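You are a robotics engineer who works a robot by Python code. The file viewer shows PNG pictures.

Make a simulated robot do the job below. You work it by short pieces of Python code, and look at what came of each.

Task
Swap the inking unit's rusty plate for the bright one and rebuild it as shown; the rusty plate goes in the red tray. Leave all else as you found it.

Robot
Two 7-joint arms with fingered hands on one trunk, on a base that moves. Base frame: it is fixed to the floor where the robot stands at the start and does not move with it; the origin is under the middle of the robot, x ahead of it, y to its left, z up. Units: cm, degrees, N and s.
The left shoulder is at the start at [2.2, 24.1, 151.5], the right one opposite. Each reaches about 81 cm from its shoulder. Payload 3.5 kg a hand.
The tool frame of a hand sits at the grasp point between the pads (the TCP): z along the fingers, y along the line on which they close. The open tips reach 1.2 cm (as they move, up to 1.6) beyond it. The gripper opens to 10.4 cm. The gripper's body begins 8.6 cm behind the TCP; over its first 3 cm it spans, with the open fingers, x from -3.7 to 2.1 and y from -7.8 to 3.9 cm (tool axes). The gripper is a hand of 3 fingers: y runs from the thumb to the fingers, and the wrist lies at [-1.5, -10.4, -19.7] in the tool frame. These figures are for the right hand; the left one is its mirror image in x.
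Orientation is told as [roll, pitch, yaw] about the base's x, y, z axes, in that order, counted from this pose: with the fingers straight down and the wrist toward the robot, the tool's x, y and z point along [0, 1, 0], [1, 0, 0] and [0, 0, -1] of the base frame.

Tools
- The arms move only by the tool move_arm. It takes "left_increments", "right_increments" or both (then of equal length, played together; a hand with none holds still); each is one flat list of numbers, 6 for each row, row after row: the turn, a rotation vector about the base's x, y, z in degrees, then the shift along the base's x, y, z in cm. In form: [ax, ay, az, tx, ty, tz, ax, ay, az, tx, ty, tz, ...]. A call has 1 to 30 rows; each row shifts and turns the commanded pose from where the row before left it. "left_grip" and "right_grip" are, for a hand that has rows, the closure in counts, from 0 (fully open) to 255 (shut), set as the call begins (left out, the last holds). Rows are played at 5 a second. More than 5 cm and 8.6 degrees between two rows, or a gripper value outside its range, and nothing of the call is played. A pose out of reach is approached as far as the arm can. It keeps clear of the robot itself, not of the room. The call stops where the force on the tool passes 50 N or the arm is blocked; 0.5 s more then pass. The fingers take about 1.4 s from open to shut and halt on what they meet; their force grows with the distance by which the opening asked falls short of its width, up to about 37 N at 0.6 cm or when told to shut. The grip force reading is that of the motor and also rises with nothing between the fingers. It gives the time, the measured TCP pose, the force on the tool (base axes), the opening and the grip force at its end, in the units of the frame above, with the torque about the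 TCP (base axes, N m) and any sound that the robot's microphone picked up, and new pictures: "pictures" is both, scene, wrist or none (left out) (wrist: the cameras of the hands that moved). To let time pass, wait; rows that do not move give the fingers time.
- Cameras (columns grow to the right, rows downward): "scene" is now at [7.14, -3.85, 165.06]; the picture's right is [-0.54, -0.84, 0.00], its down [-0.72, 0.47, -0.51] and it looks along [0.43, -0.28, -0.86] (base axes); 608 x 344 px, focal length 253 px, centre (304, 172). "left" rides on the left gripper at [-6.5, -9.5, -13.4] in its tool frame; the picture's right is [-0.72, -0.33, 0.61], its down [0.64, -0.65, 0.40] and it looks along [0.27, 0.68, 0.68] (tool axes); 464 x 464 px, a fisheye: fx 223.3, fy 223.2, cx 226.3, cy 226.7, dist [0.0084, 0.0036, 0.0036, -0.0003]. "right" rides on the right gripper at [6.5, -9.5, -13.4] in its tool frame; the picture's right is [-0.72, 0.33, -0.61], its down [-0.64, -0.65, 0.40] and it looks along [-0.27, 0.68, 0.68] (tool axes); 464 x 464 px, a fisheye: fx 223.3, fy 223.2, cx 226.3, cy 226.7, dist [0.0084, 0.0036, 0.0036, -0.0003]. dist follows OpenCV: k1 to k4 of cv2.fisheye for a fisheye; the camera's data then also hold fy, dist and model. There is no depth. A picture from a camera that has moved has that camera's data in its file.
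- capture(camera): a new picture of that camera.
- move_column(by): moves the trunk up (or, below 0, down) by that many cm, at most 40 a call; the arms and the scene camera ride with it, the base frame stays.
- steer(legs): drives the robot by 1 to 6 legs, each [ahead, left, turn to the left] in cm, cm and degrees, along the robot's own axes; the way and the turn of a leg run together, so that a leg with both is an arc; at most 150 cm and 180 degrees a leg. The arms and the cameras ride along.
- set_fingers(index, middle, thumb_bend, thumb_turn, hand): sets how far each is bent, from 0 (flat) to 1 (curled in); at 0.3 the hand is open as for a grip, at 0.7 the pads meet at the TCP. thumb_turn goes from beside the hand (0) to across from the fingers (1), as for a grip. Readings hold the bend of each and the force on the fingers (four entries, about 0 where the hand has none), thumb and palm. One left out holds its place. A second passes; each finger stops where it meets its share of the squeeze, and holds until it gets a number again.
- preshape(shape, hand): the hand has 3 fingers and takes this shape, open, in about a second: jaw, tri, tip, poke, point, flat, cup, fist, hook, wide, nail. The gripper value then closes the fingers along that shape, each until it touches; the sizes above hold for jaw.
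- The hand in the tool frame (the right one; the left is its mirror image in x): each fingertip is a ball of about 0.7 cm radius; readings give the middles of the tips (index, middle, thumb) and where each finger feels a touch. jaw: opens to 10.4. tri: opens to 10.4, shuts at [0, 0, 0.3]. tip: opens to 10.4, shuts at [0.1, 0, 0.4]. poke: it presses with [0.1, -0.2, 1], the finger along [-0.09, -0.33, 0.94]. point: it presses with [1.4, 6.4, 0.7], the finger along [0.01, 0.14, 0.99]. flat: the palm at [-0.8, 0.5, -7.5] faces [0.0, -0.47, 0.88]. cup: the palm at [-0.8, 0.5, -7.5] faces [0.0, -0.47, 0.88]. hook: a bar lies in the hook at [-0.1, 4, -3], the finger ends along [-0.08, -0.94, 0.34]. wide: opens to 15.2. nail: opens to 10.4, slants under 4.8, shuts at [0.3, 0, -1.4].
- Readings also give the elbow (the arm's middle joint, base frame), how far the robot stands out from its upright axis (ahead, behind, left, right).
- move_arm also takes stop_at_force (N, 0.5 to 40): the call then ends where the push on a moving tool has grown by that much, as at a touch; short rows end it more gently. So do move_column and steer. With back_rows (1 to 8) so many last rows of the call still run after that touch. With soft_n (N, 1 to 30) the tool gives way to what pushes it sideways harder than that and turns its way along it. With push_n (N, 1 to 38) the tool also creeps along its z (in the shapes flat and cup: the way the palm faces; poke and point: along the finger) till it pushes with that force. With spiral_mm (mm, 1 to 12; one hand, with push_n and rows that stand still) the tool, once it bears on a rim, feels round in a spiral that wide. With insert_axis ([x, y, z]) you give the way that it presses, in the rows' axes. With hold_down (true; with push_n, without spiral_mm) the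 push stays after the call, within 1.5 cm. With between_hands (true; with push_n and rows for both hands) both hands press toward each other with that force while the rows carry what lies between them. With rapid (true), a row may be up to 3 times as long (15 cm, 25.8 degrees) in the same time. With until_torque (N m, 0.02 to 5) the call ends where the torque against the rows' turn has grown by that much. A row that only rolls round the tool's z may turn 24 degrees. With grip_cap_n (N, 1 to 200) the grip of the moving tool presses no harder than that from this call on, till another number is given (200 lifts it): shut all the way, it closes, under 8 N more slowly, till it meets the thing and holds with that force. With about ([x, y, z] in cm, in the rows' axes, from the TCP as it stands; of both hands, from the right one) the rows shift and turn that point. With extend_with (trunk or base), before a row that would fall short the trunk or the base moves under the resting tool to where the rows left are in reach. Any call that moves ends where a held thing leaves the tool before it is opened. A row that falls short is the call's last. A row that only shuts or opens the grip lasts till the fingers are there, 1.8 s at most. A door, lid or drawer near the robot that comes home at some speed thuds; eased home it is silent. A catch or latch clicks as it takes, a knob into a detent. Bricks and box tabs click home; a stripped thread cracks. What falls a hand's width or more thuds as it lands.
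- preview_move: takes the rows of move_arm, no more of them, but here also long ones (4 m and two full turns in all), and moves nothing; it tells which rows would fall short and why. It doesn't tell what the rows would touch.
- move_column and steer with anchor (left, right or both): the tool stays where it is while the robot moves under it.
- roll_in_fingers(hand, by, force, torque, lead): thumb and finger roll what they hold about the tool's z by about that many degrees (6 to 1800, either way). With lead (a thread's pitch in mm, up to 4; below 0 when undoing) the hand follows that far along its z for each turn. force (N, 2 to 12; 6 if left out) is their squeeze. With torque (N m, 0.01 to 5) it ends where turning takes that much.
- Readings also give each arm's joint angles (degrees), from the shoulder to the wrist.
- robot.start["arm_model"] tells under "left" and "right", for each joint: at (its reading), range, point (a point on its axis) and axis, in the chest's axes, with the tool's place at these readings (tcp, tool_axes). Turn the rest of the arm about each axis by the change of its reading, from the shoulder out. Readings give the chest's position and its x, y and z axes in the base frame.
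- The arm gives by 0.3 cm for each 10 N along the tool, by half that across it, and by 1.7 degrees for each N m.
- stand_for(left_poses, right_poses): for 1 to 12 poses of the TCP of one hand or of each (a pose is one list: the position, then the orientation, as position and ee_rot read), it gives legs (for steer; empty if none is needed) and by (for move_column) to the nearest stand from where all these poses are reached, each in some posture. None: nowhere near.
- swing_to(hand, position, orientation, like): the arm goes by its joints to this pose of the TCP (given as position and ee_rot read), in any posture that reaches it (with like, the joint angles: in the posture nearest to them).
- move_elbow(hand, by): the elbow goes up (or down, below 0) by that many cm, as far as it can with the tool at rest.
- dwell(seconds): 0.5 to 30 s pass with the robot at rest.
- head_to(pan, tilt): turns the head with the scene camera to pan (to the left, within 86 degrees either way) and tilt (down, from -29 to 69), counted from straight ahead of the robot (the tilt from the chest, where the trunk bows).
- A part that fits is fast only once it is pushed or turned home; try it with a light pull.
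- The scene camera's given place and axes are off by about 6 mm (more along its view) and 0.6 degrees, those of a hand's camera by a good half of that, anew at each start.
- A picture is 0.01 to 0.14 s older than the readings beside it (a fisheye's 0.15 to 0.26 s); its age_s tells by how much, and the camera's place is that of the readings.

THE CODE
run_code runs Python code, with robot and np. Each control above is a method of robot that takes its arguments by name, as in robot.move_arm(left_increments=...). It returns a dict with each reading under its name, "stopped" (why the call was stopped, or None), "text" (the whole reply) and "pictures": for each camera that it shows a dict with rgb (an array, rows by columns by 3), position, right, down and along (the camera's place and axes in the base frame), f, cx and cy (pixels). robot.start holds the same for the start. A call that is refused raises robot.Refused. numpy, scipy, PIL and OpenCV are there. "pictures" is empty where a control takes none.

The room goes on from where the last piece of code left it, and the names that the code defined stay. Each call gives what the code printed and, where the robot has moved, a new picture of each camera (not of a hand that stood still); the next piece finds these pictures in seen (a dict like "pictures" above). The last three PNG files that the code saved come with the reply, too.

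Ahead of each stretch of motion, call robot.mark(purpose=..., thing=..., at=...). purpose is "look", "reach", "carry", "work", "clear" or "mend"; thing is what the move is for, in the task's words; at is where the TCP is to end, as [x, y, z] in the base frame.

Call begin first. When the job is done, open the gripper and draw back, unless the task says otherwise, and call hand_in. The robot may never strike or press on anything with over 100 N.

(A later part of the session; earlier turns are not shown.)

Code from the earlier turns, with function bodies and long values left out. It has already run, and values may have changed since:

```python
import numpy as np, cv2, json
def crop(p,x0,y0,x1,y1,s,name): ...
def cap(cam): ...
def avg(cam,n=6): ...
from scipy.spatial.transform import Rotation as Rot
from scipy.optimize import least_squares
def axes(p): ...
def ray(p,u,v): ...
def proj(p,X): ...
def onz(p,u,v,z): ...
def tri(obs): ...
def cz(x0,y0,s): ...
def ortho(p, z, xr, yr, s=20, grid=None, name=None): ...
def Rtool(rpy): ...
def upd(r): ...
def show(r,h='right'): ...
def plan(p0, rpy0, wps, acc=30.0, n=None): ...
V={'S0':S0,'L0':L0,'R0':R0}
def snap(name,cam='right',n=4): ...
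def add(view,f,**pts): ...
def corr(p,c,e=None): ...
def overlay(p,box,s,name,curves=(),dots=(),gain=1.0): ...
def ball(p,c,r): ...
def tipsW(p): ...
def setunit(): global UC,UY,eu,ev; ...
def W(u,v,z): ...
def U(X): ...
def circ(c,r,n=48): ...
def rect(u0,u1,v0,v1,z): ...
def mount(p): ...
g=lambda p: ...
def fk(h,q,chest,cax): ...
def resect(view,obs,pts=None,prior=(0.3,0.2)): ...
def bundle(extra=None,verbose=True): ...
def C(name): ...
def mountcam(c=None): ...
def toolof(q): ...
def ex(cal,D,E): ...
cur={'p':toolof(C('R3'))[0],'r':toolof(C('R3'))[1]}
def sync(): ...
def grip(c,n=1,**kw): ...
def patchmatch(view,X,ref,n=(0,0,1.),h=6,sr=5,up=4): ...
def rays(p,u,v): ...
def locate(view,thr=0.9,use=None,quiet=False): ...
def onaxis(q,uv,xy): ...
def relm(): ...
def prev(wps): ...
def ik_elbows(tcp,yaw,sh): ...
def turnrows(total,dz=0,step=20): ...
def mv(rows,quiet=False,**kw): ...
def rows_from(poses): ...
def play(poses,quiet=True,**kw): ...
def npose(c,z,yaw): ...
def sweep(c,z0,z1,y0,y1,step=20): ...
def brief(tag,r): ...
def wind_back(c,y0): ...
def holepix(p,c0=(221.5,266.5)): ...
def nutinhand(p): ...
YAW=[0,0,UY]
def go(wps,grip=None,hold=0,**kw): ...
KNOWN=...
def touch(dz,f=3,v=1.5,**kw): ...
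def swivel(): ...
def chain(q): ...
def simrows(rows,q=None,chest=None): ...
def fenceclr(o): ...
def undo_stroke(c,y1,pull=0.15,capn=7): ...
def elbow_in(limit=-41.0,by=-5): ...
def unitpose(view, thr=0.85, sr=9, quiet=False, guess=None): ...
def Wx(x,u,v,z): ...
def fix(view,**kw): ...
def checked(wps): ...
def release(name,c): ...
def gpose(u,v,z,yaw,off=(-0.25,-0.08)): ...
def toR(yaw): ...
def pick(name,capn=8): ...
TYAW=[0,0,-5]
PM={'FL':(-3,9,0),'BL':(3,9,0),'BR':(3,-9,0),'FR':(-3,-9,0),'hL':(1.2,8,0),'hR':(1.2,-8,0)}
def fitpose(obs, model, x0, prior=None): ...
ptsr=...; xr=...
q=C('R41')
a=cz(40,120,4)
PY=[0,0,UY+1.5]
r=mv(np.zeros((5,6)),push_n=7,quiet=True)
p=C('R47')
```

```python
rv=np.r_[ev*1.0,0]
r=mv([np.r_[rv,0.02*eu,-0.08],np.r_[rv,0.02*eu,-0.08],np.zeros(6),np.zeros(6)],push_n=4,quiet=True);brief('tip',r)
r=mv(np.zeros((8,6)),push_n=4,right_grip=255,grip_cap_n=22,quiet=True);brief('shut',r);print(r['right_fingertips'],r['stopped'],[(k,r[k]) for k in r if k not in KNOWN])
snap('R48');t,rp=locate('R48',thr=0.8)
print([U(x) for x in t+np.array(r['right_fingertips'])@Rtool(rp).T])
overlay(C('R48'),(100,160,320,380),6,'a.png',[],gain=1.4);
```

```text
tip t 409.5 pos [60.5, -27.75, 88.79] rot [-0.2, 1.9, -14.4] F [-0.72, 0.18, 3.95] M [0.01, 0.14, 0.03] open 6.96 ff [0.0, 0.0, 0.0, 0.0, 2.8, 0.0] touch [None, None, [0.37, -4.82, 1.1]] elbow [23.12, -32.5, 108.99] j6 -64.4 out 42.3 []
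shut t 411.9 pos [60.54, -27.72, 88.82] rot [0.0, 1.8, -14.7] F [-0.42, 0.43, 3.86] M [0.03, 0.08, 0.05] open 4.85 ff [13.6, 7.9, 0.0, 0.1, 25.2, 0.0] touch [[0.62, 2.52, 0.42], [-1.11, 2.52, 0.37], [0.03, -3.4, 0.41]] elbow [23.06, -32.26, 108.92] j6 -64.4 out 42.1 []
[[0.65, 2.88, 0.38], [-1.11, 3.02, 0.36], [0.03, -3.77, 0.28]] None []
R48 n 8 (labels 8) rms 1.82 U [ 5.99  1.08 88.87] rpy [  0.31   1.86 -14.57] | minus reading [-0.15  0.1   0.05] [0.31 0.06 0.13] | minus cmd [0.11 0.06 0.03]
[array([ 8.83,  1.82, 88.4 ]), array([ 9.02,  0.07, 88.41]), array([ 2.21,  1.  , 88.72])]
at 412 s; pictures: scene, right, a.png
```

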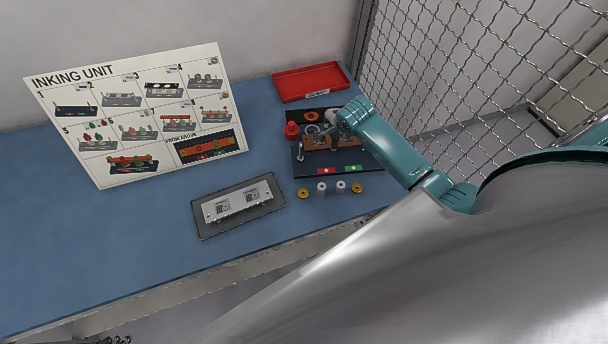

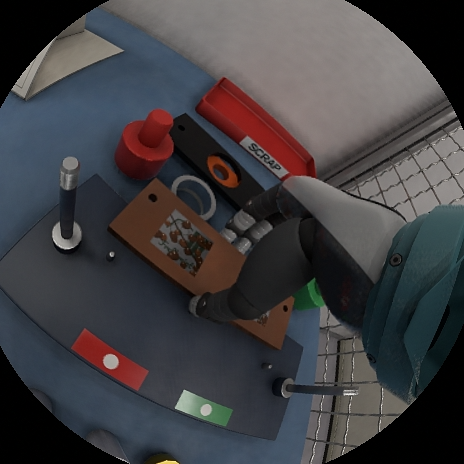

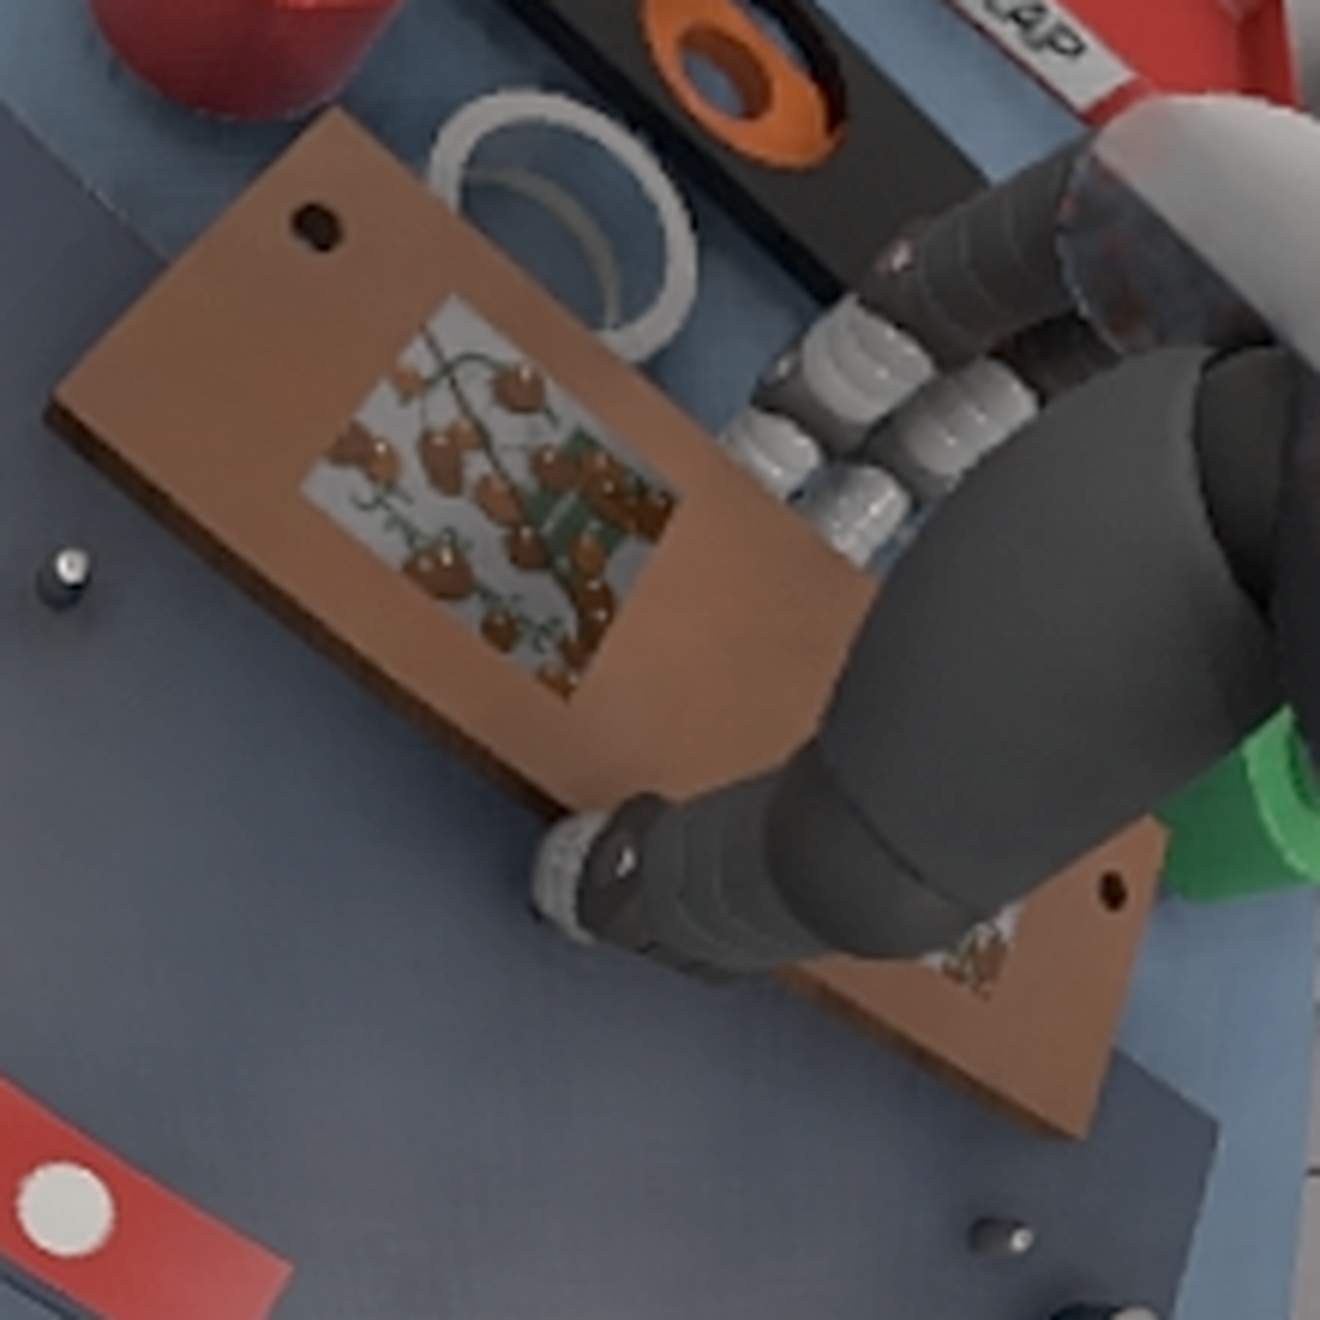

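```python
a=cz(100,160,6);q=C('R48')
print('pin tops',onaxis(q,a(72,565),W(1.2,8,0)[:2]),onaxis(q,a(1020,1238),W(1.2,-8,0)[:2]))
xr,ptsr=fitpose([(q,k,a(*xy)) for k,xy in dict(FL=(52,393),BL=(337,104),BR=(1170,828),FR=(1084,1138),hL=(317,227),hR=(1113,890)).items()],PM,[5.5,0.7,88.83,0,0,0])
t0,rp0=toolof(C('R48'));cur['p']=t0+[0,0,-0.12];cur['r']=np.array([0.1,1.9,-14.65])
Pb=W(xr[0],xr[1],87.83);Rp0=Rot.from_euler('z',UY+xr[5],degrees=True);Rh0=Rot.from_euler('xyz',cur['r'],degrees=True)
def handfor(u,v,z,pitch,yaw):
    D=Rot.from_euler('xyz',[0,pitch,yaw],degrees=True)*Rp0.inv()
    return W(u,v,z)+D.apply(t0-Pb),(D*Rh0).as_euler('xyz',degrees=True)
h1=handfor(5.2,0.55,88.65,10.5,UY+1.0);h2=handfor(3.55,0.1,88.62,10.5,UY+0.5);print(U(h1[0]),h1[1],U(h2[0]),h2[1])
robot.mark(purpose='mend',thing='rusty plate',at=h2[0].tolist())
r=go([(cur['p']+[0,0,0.45],None,2,0.2),(h1[0],h1[1],6,0.3),(h2[0],h2[1],3,0)],hold=2)
snap('R49');locate('R49',thr=0.8)
overlay(C('R49'),(80,150,320,380),6,'a.png',[],gain=1.4);
```

```text
pin tops (np.float64(88.75928908496634), array([0.25, 0.14])) (np.float64(88.6603335580194), array([ 0.01, -0.08]))
pose [ 5.79  0.61 88.85 -0.76 -1.11  1.37] sd [0.03 0.02 0.04 0.31 0.42 0.18] res px [-0.3 -0.1  0.4  0.2 -0.1 -0.5  0.   0.8  0.1  0.2 -0.1 -0.6]
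[ 5.58  1.03 89.64] [  0.15  12.4  -15.02] [ 3.93  0.58 89.61] [  0.15  12.4  -15.52]
go(14 rows) t 414.9 pos [58.31, -27.66, 89.45] rot [0.4, 12.5, -15.2] F [0.11, -0.23, -7.95] M [-0.01, -0.01, 0.01] open 4.74 ff [14.4, 7.6, 0.1, 0.0, 20.7, 0.0] touch [[0.49, 2.61, 0.44], [-1.11, 2.65, 0.49], [-0.12, -3.2, 0.25]] elbow [24.78, -32.75, 109.74] j6 -76.5 out 42.4 []
   reading-cmd [ 0.03 -0.13 -0.16] [0.25 0.1  0.32] U(reading) [ 4.    0.46 89.45] stopped None []
R49 n 8 (labels 8) rms 1.52 U [ 3.9   0.48 89.45] rpy [  0.4   12.53 -15.23] | minus reading [-0.1   0.05  0.  ] [-0.    0.03 -0.03] | minus cmd [-0.06 -0.08 -0.16]
at 415 s; pictures: scene, right, a.png
```

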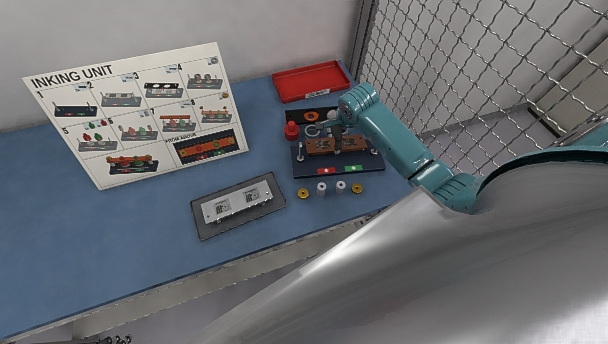

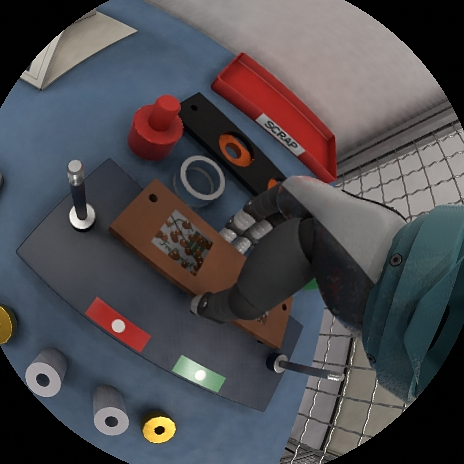

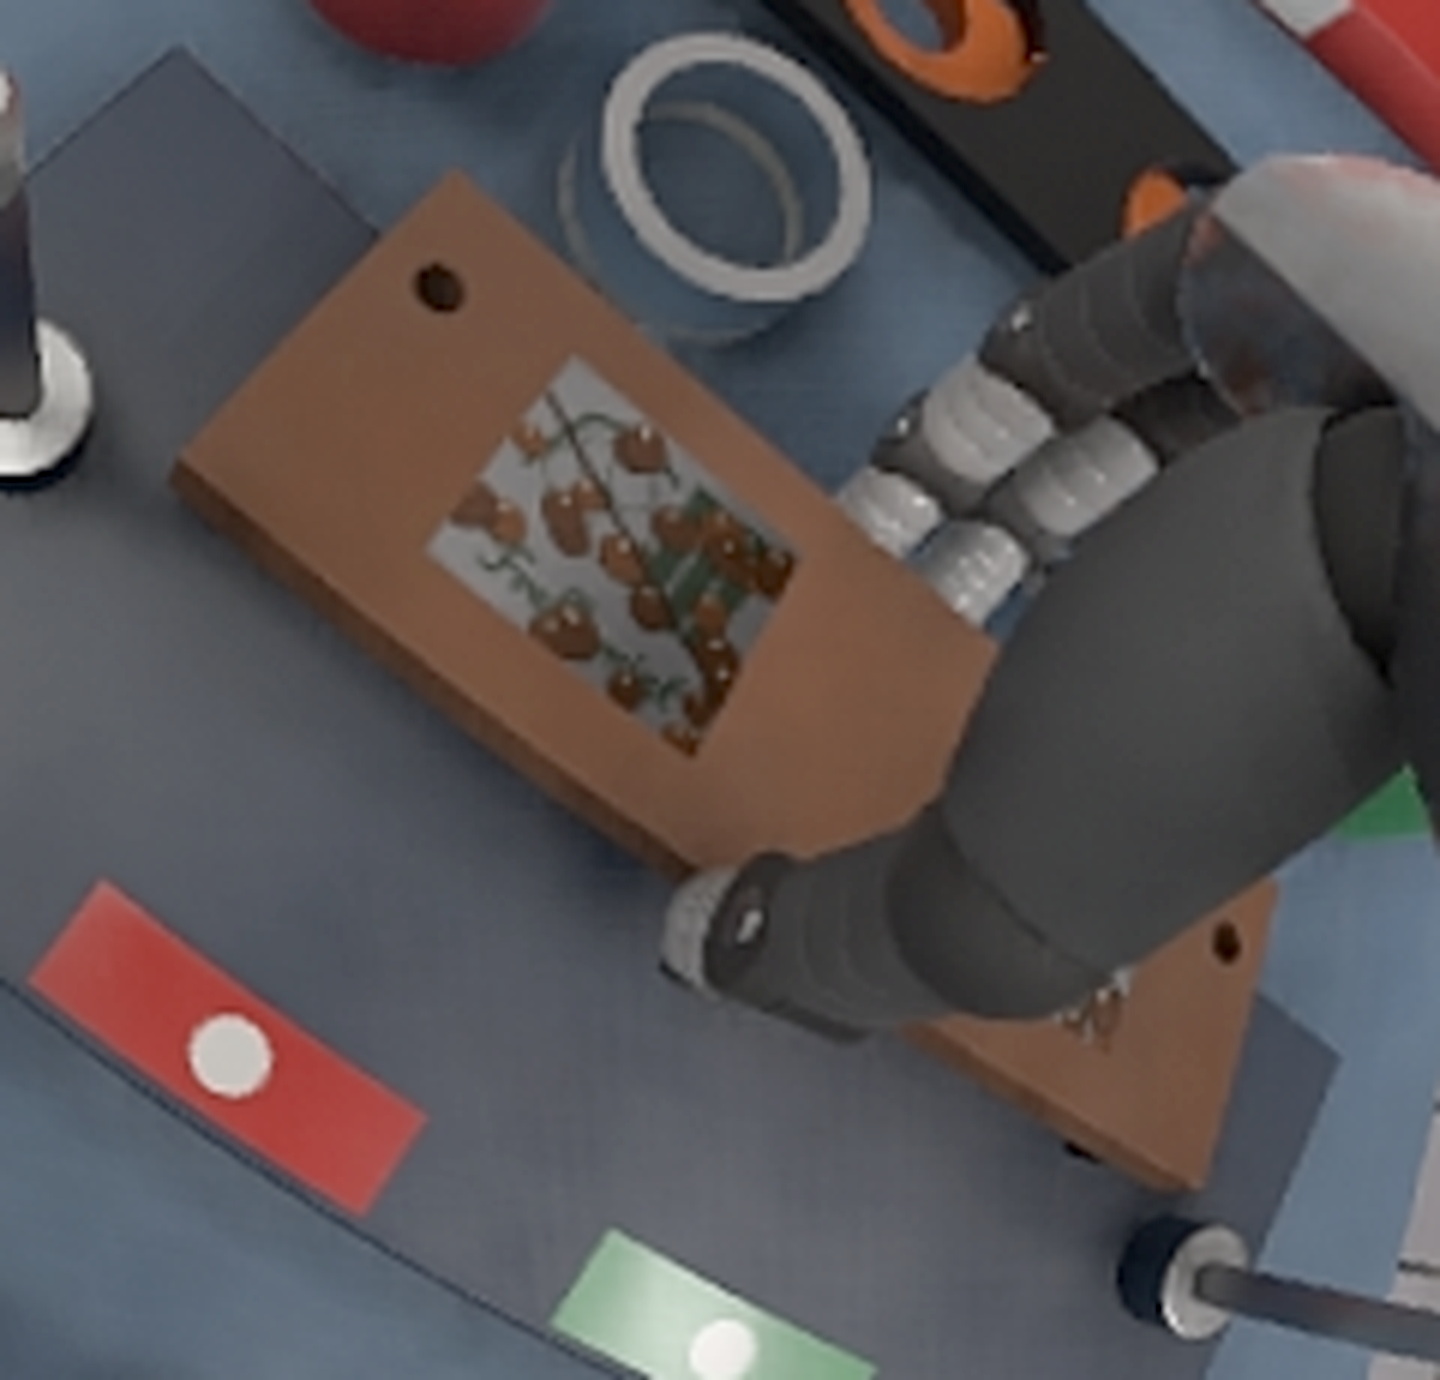

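```python
a=cz(80,150,6);q=C('R49')
xr,ptsr=fitpose([(q,k,a(*xy)) for k,xy in dict(FL=(178,457),BL=(457,168),BR=(1280,882),FR=(1201,1188),hL=(439,287),hR=(1226,942)).items()],PM,[3.8,0.1,89.5,0,10,0])
PM2=dict(PM,FLb=(-3,9,-1),FRb=(-3,-9,-1));Ru=Rot.from_euler('z',UY,degrees=True)
for k in ('FLb','FRb'): print(k,U(W(*xr[:3])+(Ru*Rot.from_euler('xyz',xr[3:],degrees=True)).apply(PM2[k])))
fb=max(U(W(*xr[:3])+(Ru*Rot.from_euler('xyz',xr[3:],degrees=True)).apply(PM2[k]))[0] for k in ('FLb','FRb'))
du=min(0,0.55-fb);print('du',du)
r=go([(cur['p']+np.r_[eu*du,0],[0.15,13.4,-15.5],2,0)])
r=touch(-0.9,8,v=0.8)
snap('R50');locate('R50',thr=0.8)
overlay(C('R50'),(80,150,320,380),5,'a.png',[],gain=1.4);
```

```text
pose [ 3.79 -0.04 89.33  0.12 10.4   1.37] sd [0.02 0.02 0.04 0.34 0.42 0.19] res px [-0.3 -0.2  0.4 -0.1 -0.1 -0.6  0.1  0.7  0.1  0.6 -0.1 -0.4]
FLb [ 0.44  8.88 88.9 ]
FRb [ 0.87 -9.11 88.87]
du -0.31635529132707707
go(2 rows) t 415.7 pos [58.14, -27.43, 89.3] rot [0.3, 13.3, -15.4] F [-0.2, 0.2, -8.0] M [0.01, -0.02, 0.03] open 4.74 ff [14.6, 7.8, 0.0, 0.0, 20.7, 0.0] touch [[0.47, 2.54, 0.42], [-1.12, 2.65, 0.51], [-0.12, -3.21, 0.3]] elbow [24.61, -32.77, 109.8] j6 -77.6 out 42.4 []
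   reading-cmd [ 0.17  0.01 -0.31] [ 0.15 -0.1   0.1 ] U(reading) [ 3.78  0.64 89.3 ] stopped None []
touch t 417.3 pos [58.17, -27.65, 89.11] rot [0.2, 13.4, -15.5] F [0.9, 0.1, -4.5] M [0.03, 0.08, -0.01] open 4.78 ff [15.2, 8.6, 0.0, 0.0, 22.1, 0.0] touch [[0.62, 2.61, 0.31], [-1.05, 2.53, 0.41], [0.12, -3.22, 0.35]] elbow [24.86, -32.62, 109.81] j6 -77.4 out 42.3 []
   stopped stopped in row 6 (right hand): the force on the tool changed by as much as was asked; the commanded pose now lies on the row's line, as far along as the tool got [('stopped in row 6 (right hand)', "the force on the tool changed by as much as was asked; the commanded pose now lies on the row's line, as far along as the tool got")]
R50 n 8 (labels 8) rms 1.68 U [ 3.69  0.55 89.3 ] rpy [  0.13  13.47 -15.6 ] | minus reading [-0.14  0.16  0.19] [-0.07  0.07 -0.1 ] | minus cmd [ 0.06 -0.05  0.19]
at 417 s; pictures: scene, a.png
```

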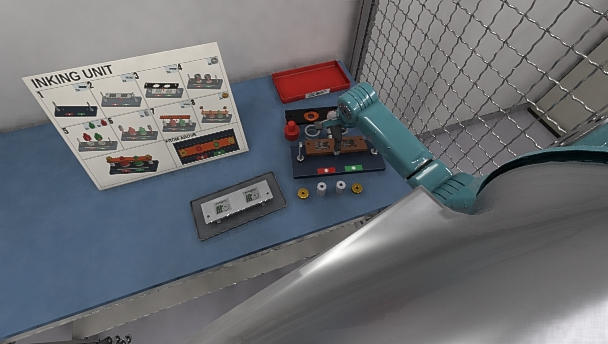

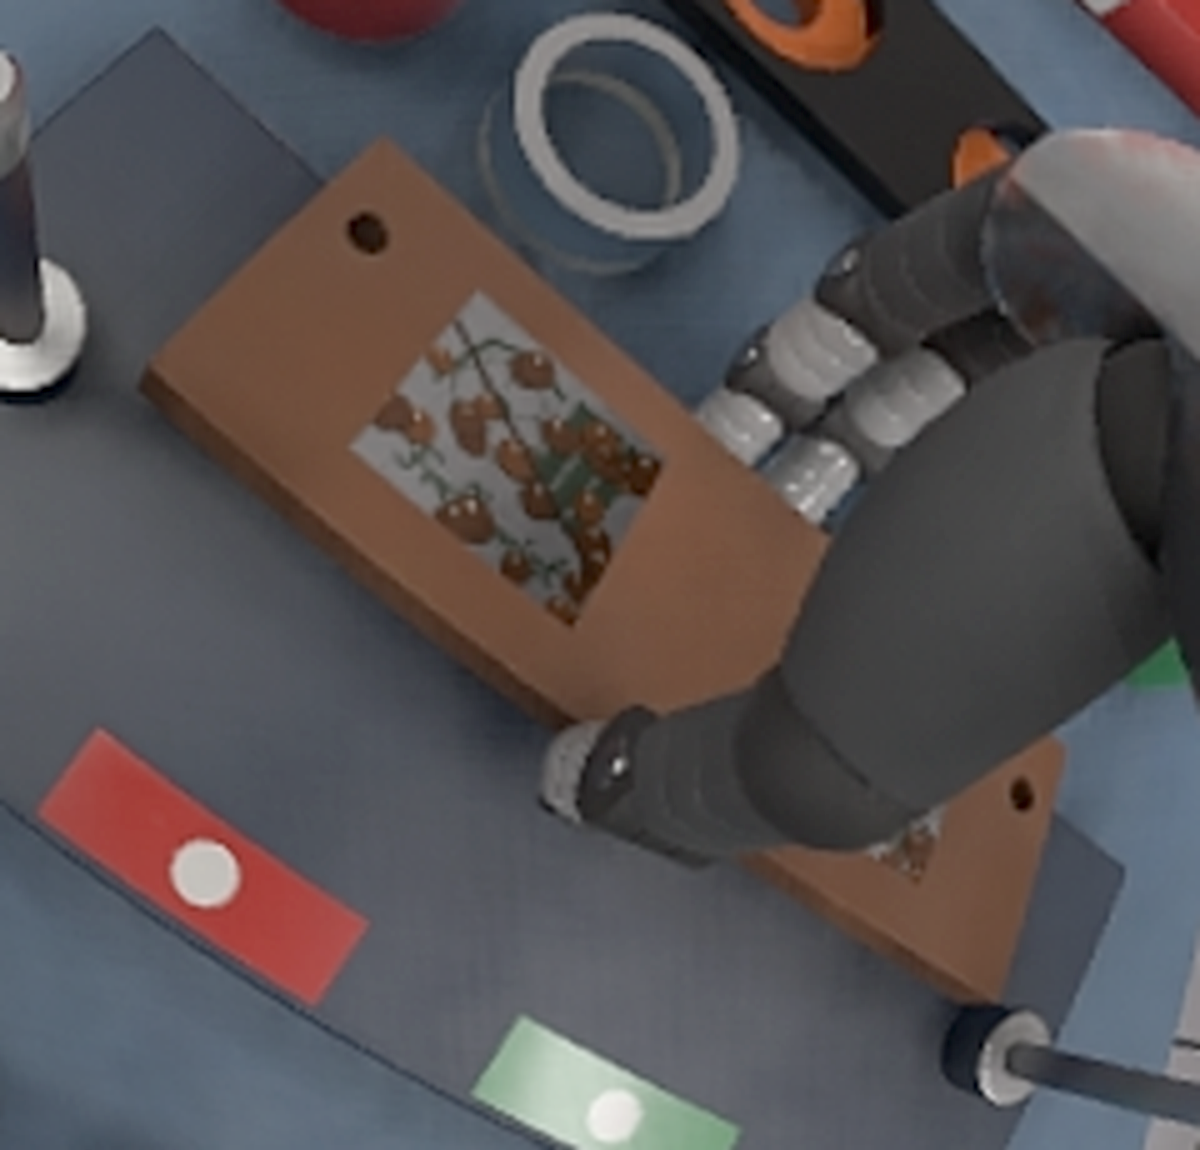

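```python
fix('R50',thr=0.8,quiet=True);cur['p'][2]+=0.1
robot.mark(purpose='mend',thing='rusty plate',at=W(3.6,0.05,88.95).tolist())
r=mv(np.zeros((1,6)),right_grip=84,quiet=True)
tz=Rtool(cur['r'])[:,2];t0,_=toolof(C('R50'))
tgt=t0+0.35*tz+np.r_[-0.5*ev,0]
r=go([(tgt,[0,11.6,-15.2],2,0)],hold=2)
snap('R51');locate('R51',thr=0.8)
r=pick('rusty2',24);t,rp=locate('Rg_rusty2',thr=0.8)
overlay(C('Rg_rusty2'),(80,150,320,380),5,'a.png',[],gain=1.4);
```

```text
go(5 rows) t 419.7 pos [57.84, -28.07, 88.94] rot [-0.2, 11.2, -15.2] F [-0.32, 0.87, 2.54] M [-0.05, -0.12, 0.04] open 7.07 ff [0.0, 2.7, 0.1, 0.0, 0.1, 0.0] touch [None, [-1.24, 5.71, -0.33], None] elbow [23.55, -32.75, 109.24] j6 -74.5 out 42.5 []
   reading-cmd [ 0.03 -0.12 -0.02] [-0.2 -0.4  0. ] U(reading) [ 3.67 -0.06 88.94] stopped None []
R51 n 8 (labels 8) rms 1.79 U [ 3.59  0.07 88.91] rpy [ -0.05  11.31 -15.21] | minus reading [-0.04  0.14 -0.03] [ 0.15  0.11 -0.01] | minus cmd [-0.02  0.02 -0.05]
grip rusty2 t 421.7 pos [57.86, -27.92, 88.66] rot [-0.1, 11.6, -15.3] F [0.7, -0.25, 0.38] M [0.0, 0.09, -0.07] open 4.87 ff [15.3, 8.6, 0.0, 0.0, 22.6, 0.0] touch [[0.55, 2.53, 0.4], [-1.07, 2.56, 0.38], [0.04, -3.21, 0.25]] elbow [23.93, -33.07, 109.44] j6 -74.6 out 42.4 []
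   tips [[0.62, 2.99, 0.37], [-1.08, 3.0, 0.39], [0.03, -3.75, 0.27]]
Rg_rusty2 n 8 (labels 8) rms 1.84 U [ 3.57  0.04 88.77] rpy [ -0.03  11.52 -15.35] | minus reading [-0.09 -0.03  0.11] [ 0.07 -0.08 -0.05] | minus cmd [-0.04 -0.   -0.19]
at 422 s; pictures: scene, right, a.png
```

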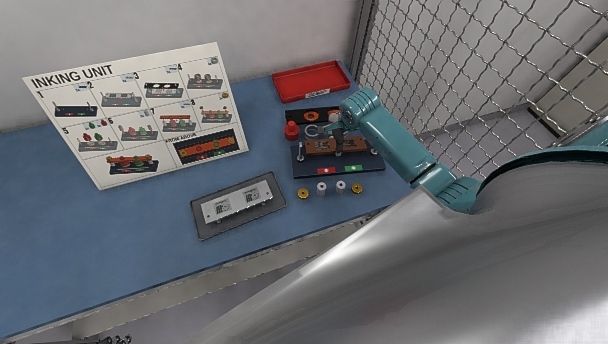

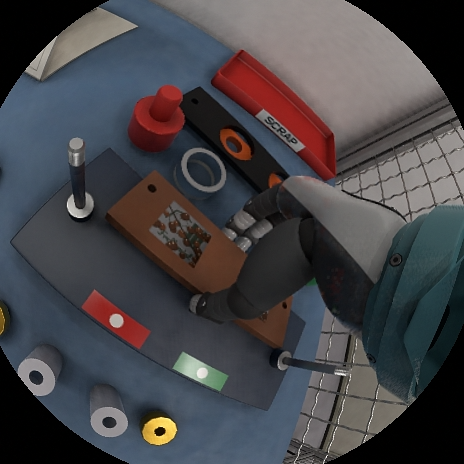

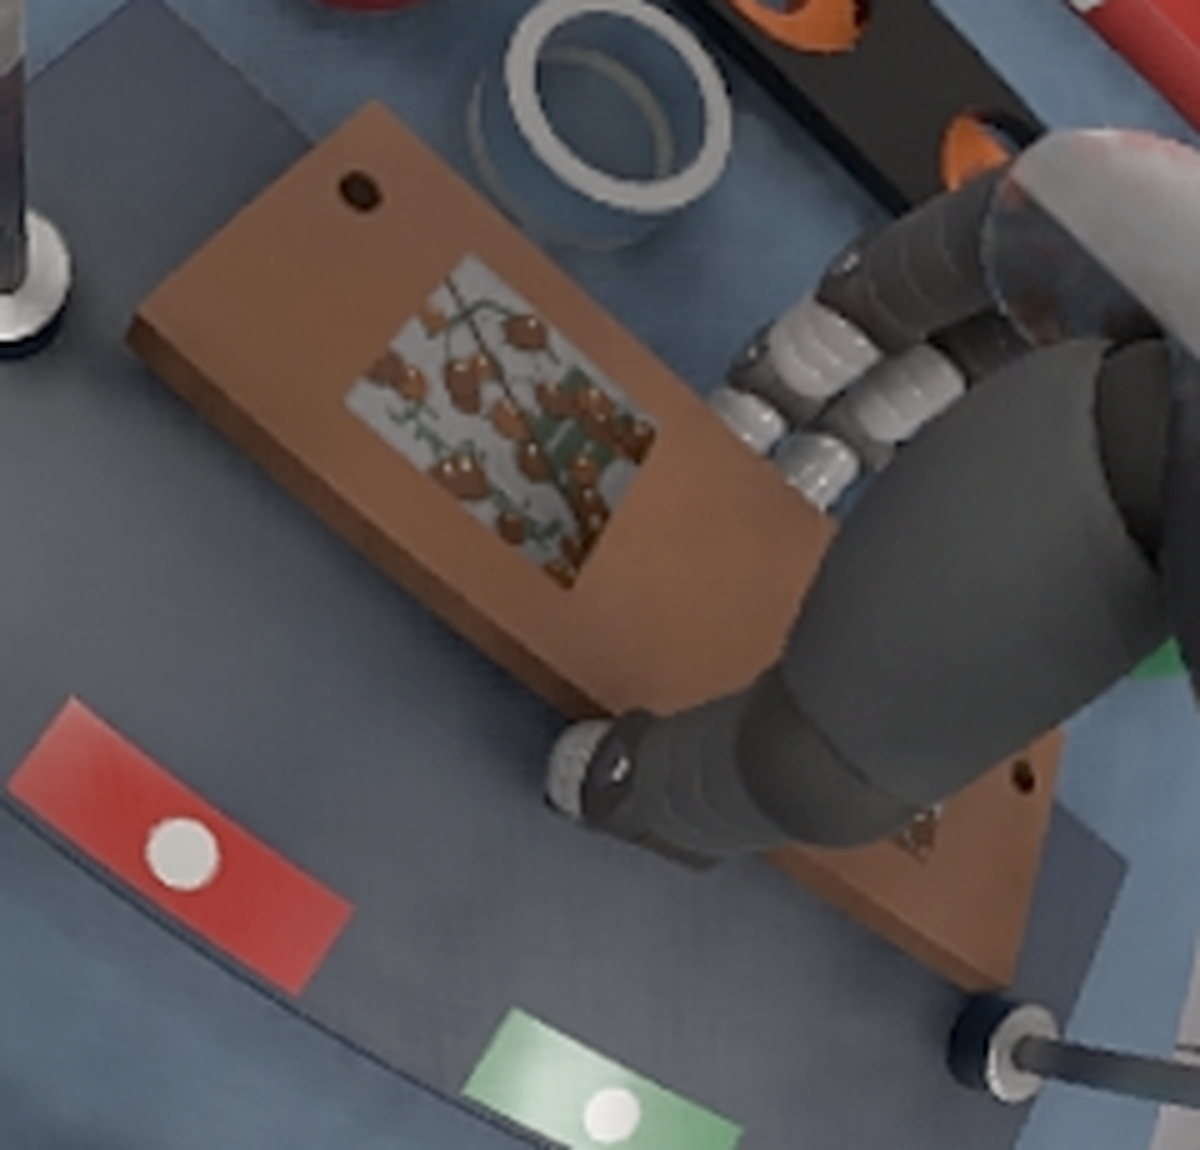

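```python
def darkc(p,c0,rad=6):
    g=p['rgb'].astype(float).sum(2);c=np.array(c0,float)
    for it in range(3):
        x0,y0=int(round(c[0])),int(round(c[1]));sub=g[y0-rad:y0+rad+1,x0-rad:x0+rad+1];yy,xx=np.mgrid[-rad:rad+1,-rad:rad+1];m=np.hypot(xx,yy)<=rad
        lo=np.percentile(sub[m],4);hi=np.median(sub[m&(np.hypot(xx,yy)>rad-1.5)]);w=np.clip((hi-0.25*(hi-lo)-sub)/(0.5*(hi-lo)+1e-6),0,1)*m
        c=np.array([x0+(w*xx).sum()/w.sum(),y0+(w*yy).sum()/w.sum()])
    return c
def holes2(p): return darkc(p,(151.5,187.6),7).round(2),darkc(p,(284,304.7),4).round(2)
print(holes2(V['Rg_rusty2']))
cur['p']=t+[0,0,0.0];cur['r']=np.array([0,11.55,-15.3])
robot.mark(purpose='carry',thing='rusty plate',at=[87.4,-32.3,87.7])
wps=[(cur['p']+[0,0,1.2],None,3,0.5),(W(3.8,0.3,94.6),[0,0,UY+1],6,2),(W(10,1.2,94.8),YAW,8,2),([79,-31.5,94],[0,0,-8],8,0)]
r=go(checked(wps),hold=2)
snap('R52');print(holes2(V['R52']))
o=simrows([[0,-0.3,0,-0.22,-0.04,1.0]]*22);o[:,0]+=0.22*np.arange(1,23);o[:,2]-=np.arange(1,23);print(o[::3,:3]);print(swivel())
S9=snap('S11','scene');crop(S9,280,90,400,200,9,'c.png')
```

```text
(array([151.5 , 187.96]), array([284.21, 305.05]))
fence clearance 13.2 every row is in reach
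go(24 rows) t 427.3 pos [79.02, -31.64, 93.92] rot [0.0, -0.2, -7.5] F [0.03, -0.21, -8.18] M [-0.06, 0.03, 0.0] open 4.72 ff [15.0, 8.4, 0.1, 0.0, 23.5, 0.1] touch [[0.48, 2.66, 0.41], [-1.13, 2.44, 0.36], [0.0, -3.13, 0.27]] elbow [41.28, -28.75, 119.35] j6 -46.8 out 48.6 []
   reading-cmd [ 0.02 -0.14 -0.08] [ 0.  -0.2  0.5] U(reading) [25.    2.46 93.92] stopped None []
(array([149.18, 191.01]), array([284.97, 305.96]))
[[ 40.79 -29.51 117.58]
 [ 40.12 -30.81 113.57]
 [ 39.95 -31.86 110.19]
 [ 40.11 -32.75 107.15]
 [ 40.53 -33.52 104.35]
 [ 41.16 -34.19 101.74]
 [ 41.97 -34.77  99.31]
 [ 42.94 -35.27  97.03]]
(array([ 17.59, -21.63, 136.68]), np.float64(22.054248816924677), np.float64(0.1175488875226051))
at 427 s; pictures: scene, right, c.png
```

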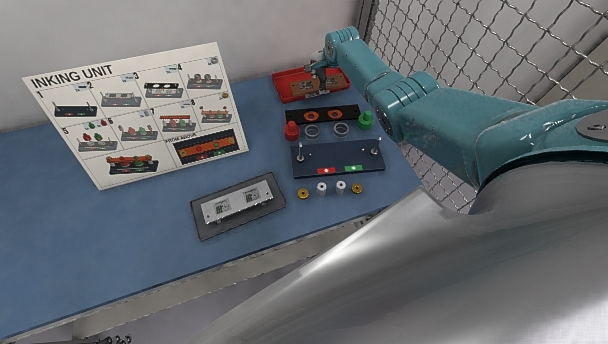

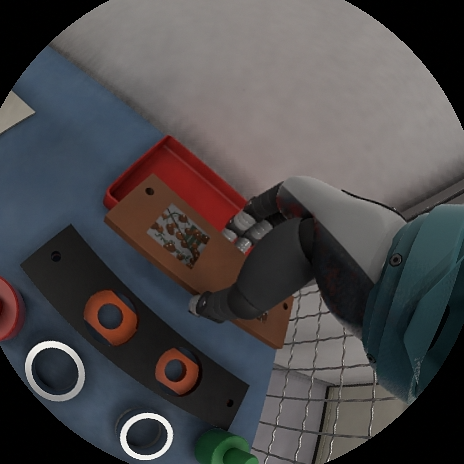

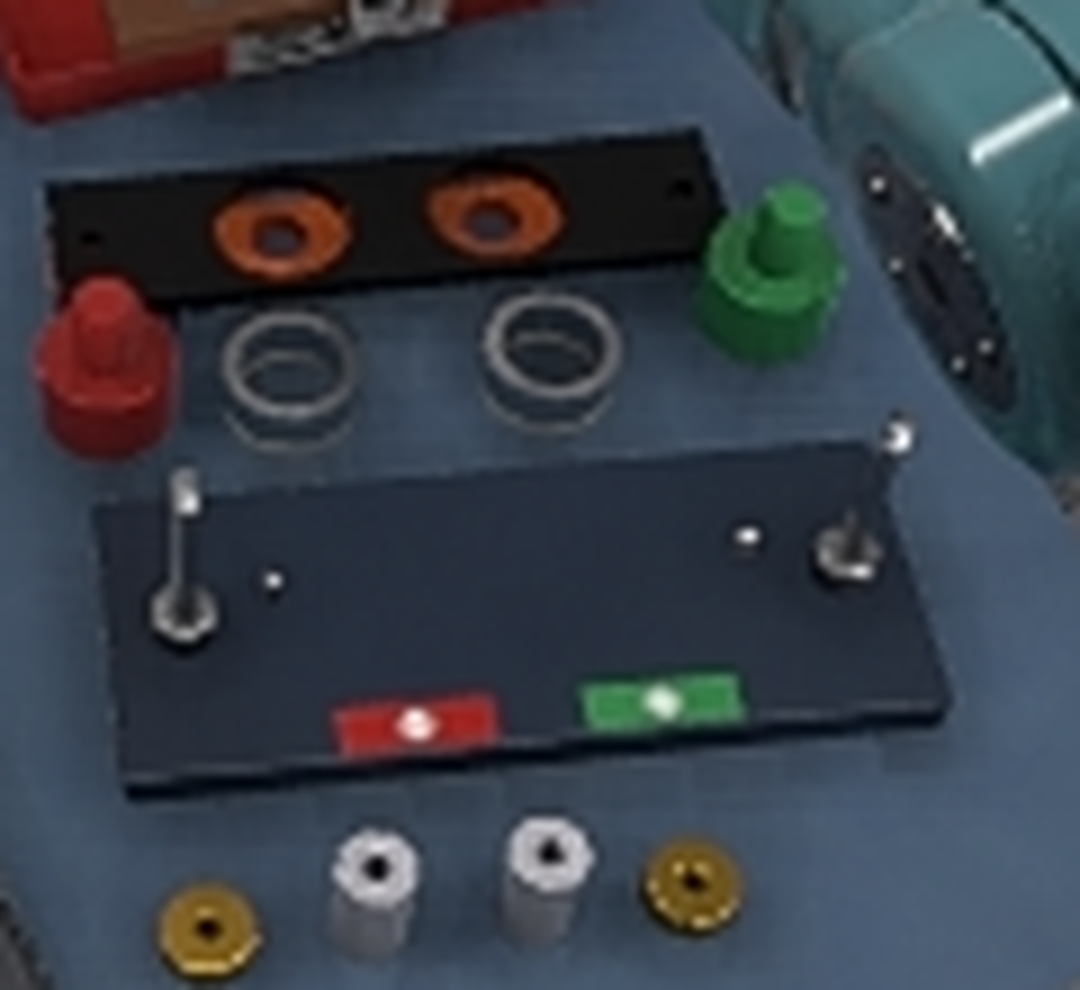

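```python
def fitinhand(view,obs,model,x0=(0,-0.3,0,0,0,0),quiet=False):
    # pose of a part in the tool frame: returns x (along bar, +left), y (ahead), top height above TCP, and angles
    m=mountcam();B=np.array([[0,1,0],[1,0,0],[0,0,-1.]])
    def pts(x,k): return np.array([x[0],x[1],-x[2]])+B@Rot.from_euler('xyz',x[3:],degrees=True).apply(model[k])
    s=least_squares(lambda x:np.concatenate([(proj(m,pts(x,k))-uv)/0.3 for k,uv in obs.items()]),np.array(x0,float))
    if not quiet: print(view,'x,y,top,roll(left up +),pitch,yaw',s.x,'res',(s.fun*0.3).round(1))
    return s.x
def track(view,ref,obs,h=5):
    out={}
    for k,c in obs.items():
        g=np.arange(-h*4,h*4+1)/4;uu,vv=np.meshgrid(c[0]+g,c[1]+g);T=cv2.remap(V[ref]['rgb'].astype(np.float32),uu.astype(np.float32),vv.astype(np.float32),cv2.INTER_CUBIC)
        g=np.arange(-(h+12)*4,(h+12)*4+1)/4;uu,vv=np.meshgrid(c[0]+g,c[1]+g);I=cv2.remap(V[view]['rgb'].astype(np.float32),uu.astype(np.float32),vv.astype(np.float32),cv2.INTER_CUBIC)
        M=cv2.matchTemplate(I,T,cv2.TM_CCOEFF_NORMED);j,i=np.unravel_index(M.argmax(),M.shape)
        if M.max()>0.8: out[k]=np.array(c)+np.array([i,j])/4-12
    return out
a=cz(80,150,5)
PMr=dict(PM);m_=mountcam()
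o0=dict(FL=a(134,312),BL=a(375,98),BR=a(1064,731),FR=a(1011,988),hL=holes2(V['Rg_rusty2'])[0],hR=holes2(V['Rg_rusty2'])[1])
x0=fitinhand('Rg_rusty2',o0,PM)
crop(V['R52'],80,150,320,380,5,'a.png')
```

```text
Rg_rusty2 x,y,top,roll(left up +),pitch,yaw [ 0.04 -0.16  0.52  0.24  2.28 -0.93] res [-0.3 -0.2  0.5  0.1 -0.1 -0.8  0.2  0.8  0.   0.4 -0.3 -0.4]
at 427 s; pictures: a.png
```

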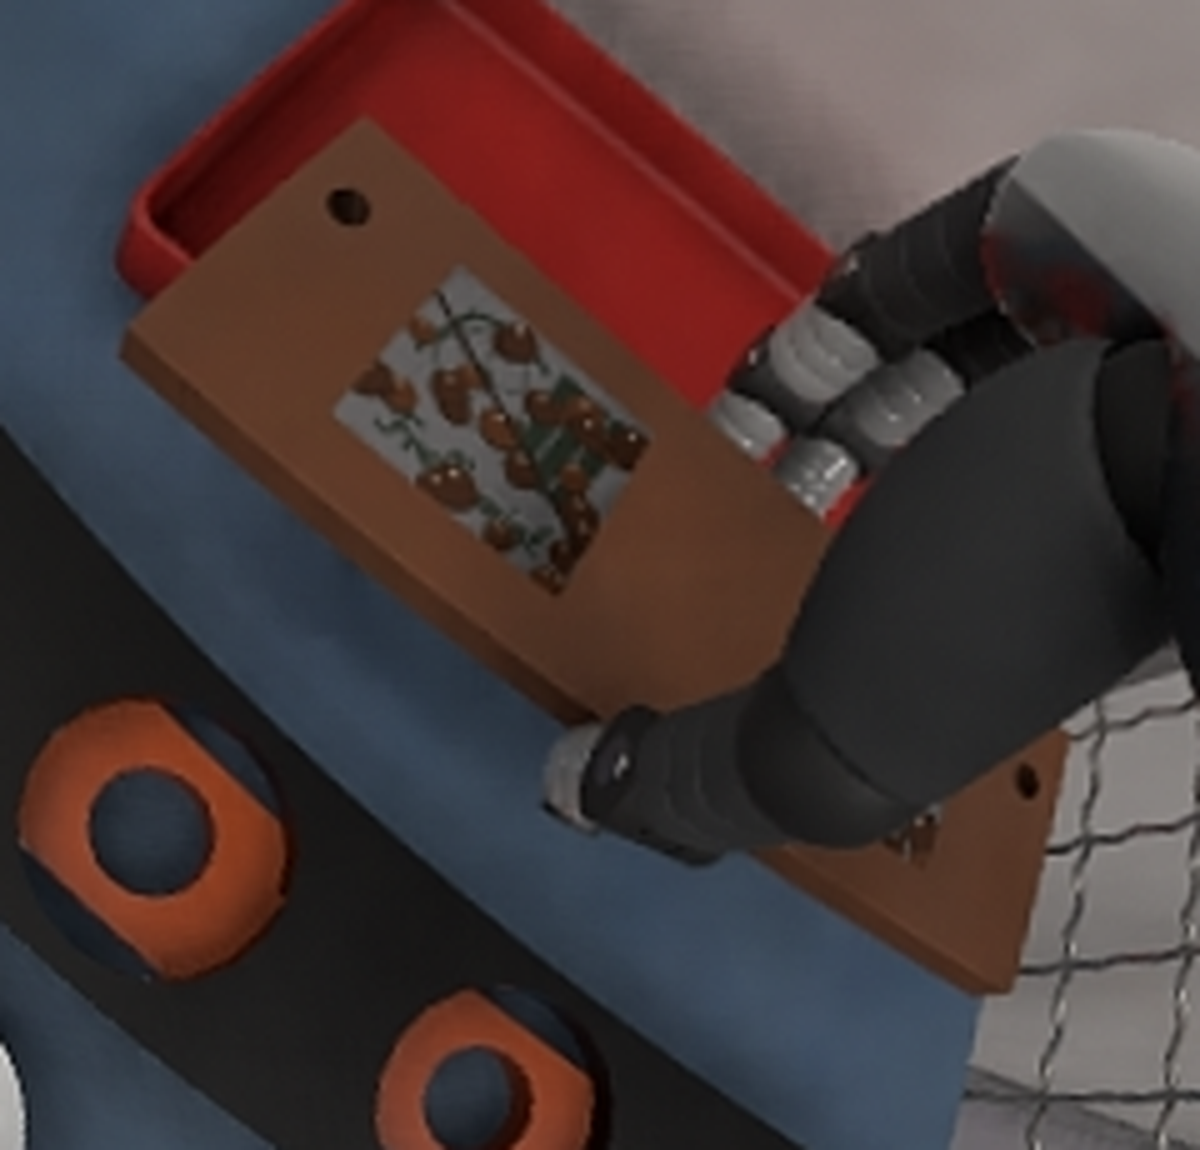

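```python
o1=dict(FL=a(129,327),BL=a(365,116),BR=a(1070,736),FR=a(1012,993),hL=holes2(V['R52'])[0],hR=holes2(V['R52'])[1])
x1=fitinhand('R52',o1,PM);print(x1-x0)
```

```text
R52 x,y,top,roll(left up +),pitch,yaw [ 0.05 -0.18  0.29 -2.1   1.81 -1.72] res [-0.7 -0.3  0.7  0.2 -0.1 -0.9  0.3  0.9  0.4  0.5 -0.5 -0.4]
[ 0.02 -0.03 -0.22 -2.34 -0.48 -0.79]
at 427 s; pictures: none, as the robot has not moved
```

```python
robot.mark(purpose='carry',thing='rusty plate',at=[87.2,-32.0,87.6])
def col(by,anchor='right'):
    r=upd(robot.move_column(by=by,anchor=anchor));brief('column',r);print('   ',r['stopped'],r['chest position'],[(k,r[k]) for k in r if k not in KNOWN]);return r
r=col(-12);assert not r['stopped'];sync()
r=go([([84,-31.8,93],[0,0,-5.5],12,0)]);assert not r['stopped']
r=col(-10);assert not r['stopped'];sync()
r=go([([87.2,-32.0,92.3],TYAW,10,1.5),([87.2,-32.0,88.3],TYAW,9,0)]);assert not r['stopped']
r=touch(-1.5,7,v=2)
snap('R53');crop(V['R53'],60,100,340,380,4,'a.png')
```

```text
column t 429.8 pos [79.02, -31.65, 93.9] rot [0.0, -0.2, -7.5] F [0.3, 0.2, -8.2] M [0.01, -0.05, 0.0] open 4.66 ff [14.5, 9.3, 0.0, 0.0, 23.8, 0.1] touch [[0.66, 2.48, 0.41], [-1.1, 2.59, 0.4], [-0.07, -3.32, 0.33]] elbow [41.07, -32.1, 107.01] j6 -73.0 out 48.6 []
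    None [13.43, 2.06, 125.09] []
go(4 rows) t 431.1 pos [83.99, -31.8, 93.0] rot [0.1, 0.2, -6.1] F [1.0, 0.2, -7.1] M [-0.01, -0.01, -0.02] open 4.62 ff [15.5, 8.1, 0.1, 0.1, 23.8, 0.0] touch [[0.59, 2.57, 0.39], [-1.1, 2.53, 0.41], [0.01, -3.22, 0.32]] elbow [45.76, -29.44, 111.76] j6 -60.8 out 49.5 []
   reading-cmd [-0.01  0.    0.  ] [ 0.1  0.2 -0.6] U(reading) [29.81  3.7  93.  ] stopped None []
column t 433.4 pos [84.01, -31.81, 93.04] rot [0.1, 0.0, -5.8] F [-0.8, 0.5, -8.0] M [0.01, -0.03, 0.0] open 4.63 ff [15.3, 8.4, 0.0, 0.2, 23.7, 0.0] touch [[0.57, 2.62, 0.38], [-1.14, 2.55, 0.36], [-0.07, -3.2, 0.31]] elbow [47.77, -31.59, 101.56] j6 -81.9 out 49.5 []
    None [16.52, 2.5, 114.76] []
go(5 rows) t 434.9 pos [87.19, -32.18, 88.22] rot [0.0, 0.1, -5.3] F [0.8, 0.2, -7.3] M [0.0, -0.04, 0.0] open 4.57 ff [15.1, 8.8, 0.0, 0.1, 24.0, 0.0] touch [[0.58, 2.65, 0.39], [-1.14, 2.55, 0.38], [-0.11, -3.19, 0.23]] elbow [49.02, -29.54, 103.36] j6 -68.5 out 50.4 []
   reading-cmd [-0.01 -0.18 -0.08] [ 0.   0.1 -0.3] U(reading) [32.99  4.24 88.22] stopped None []
touch t 436.4 pos [87.26, -32.06, 87.63] rot [0.1, -0.5, -5.4] F [-0.2, -0.6, -4.2] M [0.02, -0.06, -0.01] open 4.63 ff [16.6, 9.2, 0.0, 0.0, 25.0, 0.0] touch [[0.58, 2.64, 0.48], [-1.07, 2.63, 0.53], [-0.11, -3.29, 0.47]] elbow [48.98, -29.71, 102.67] j6 -67.2 out 50.3 []
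   stopped stopped in row 4 (right hand): the force on the tool changed by as much as was asked; the commanded pose now lies on the row's line, as far along as the tool got [('stopped in row 4 (right hand)', "the force on the tool changed by as much as was asked; the commanded pose now lies on the row's line, as far along as the tool got")]
at 436 s; pictures: scene, right, left, a.png
```

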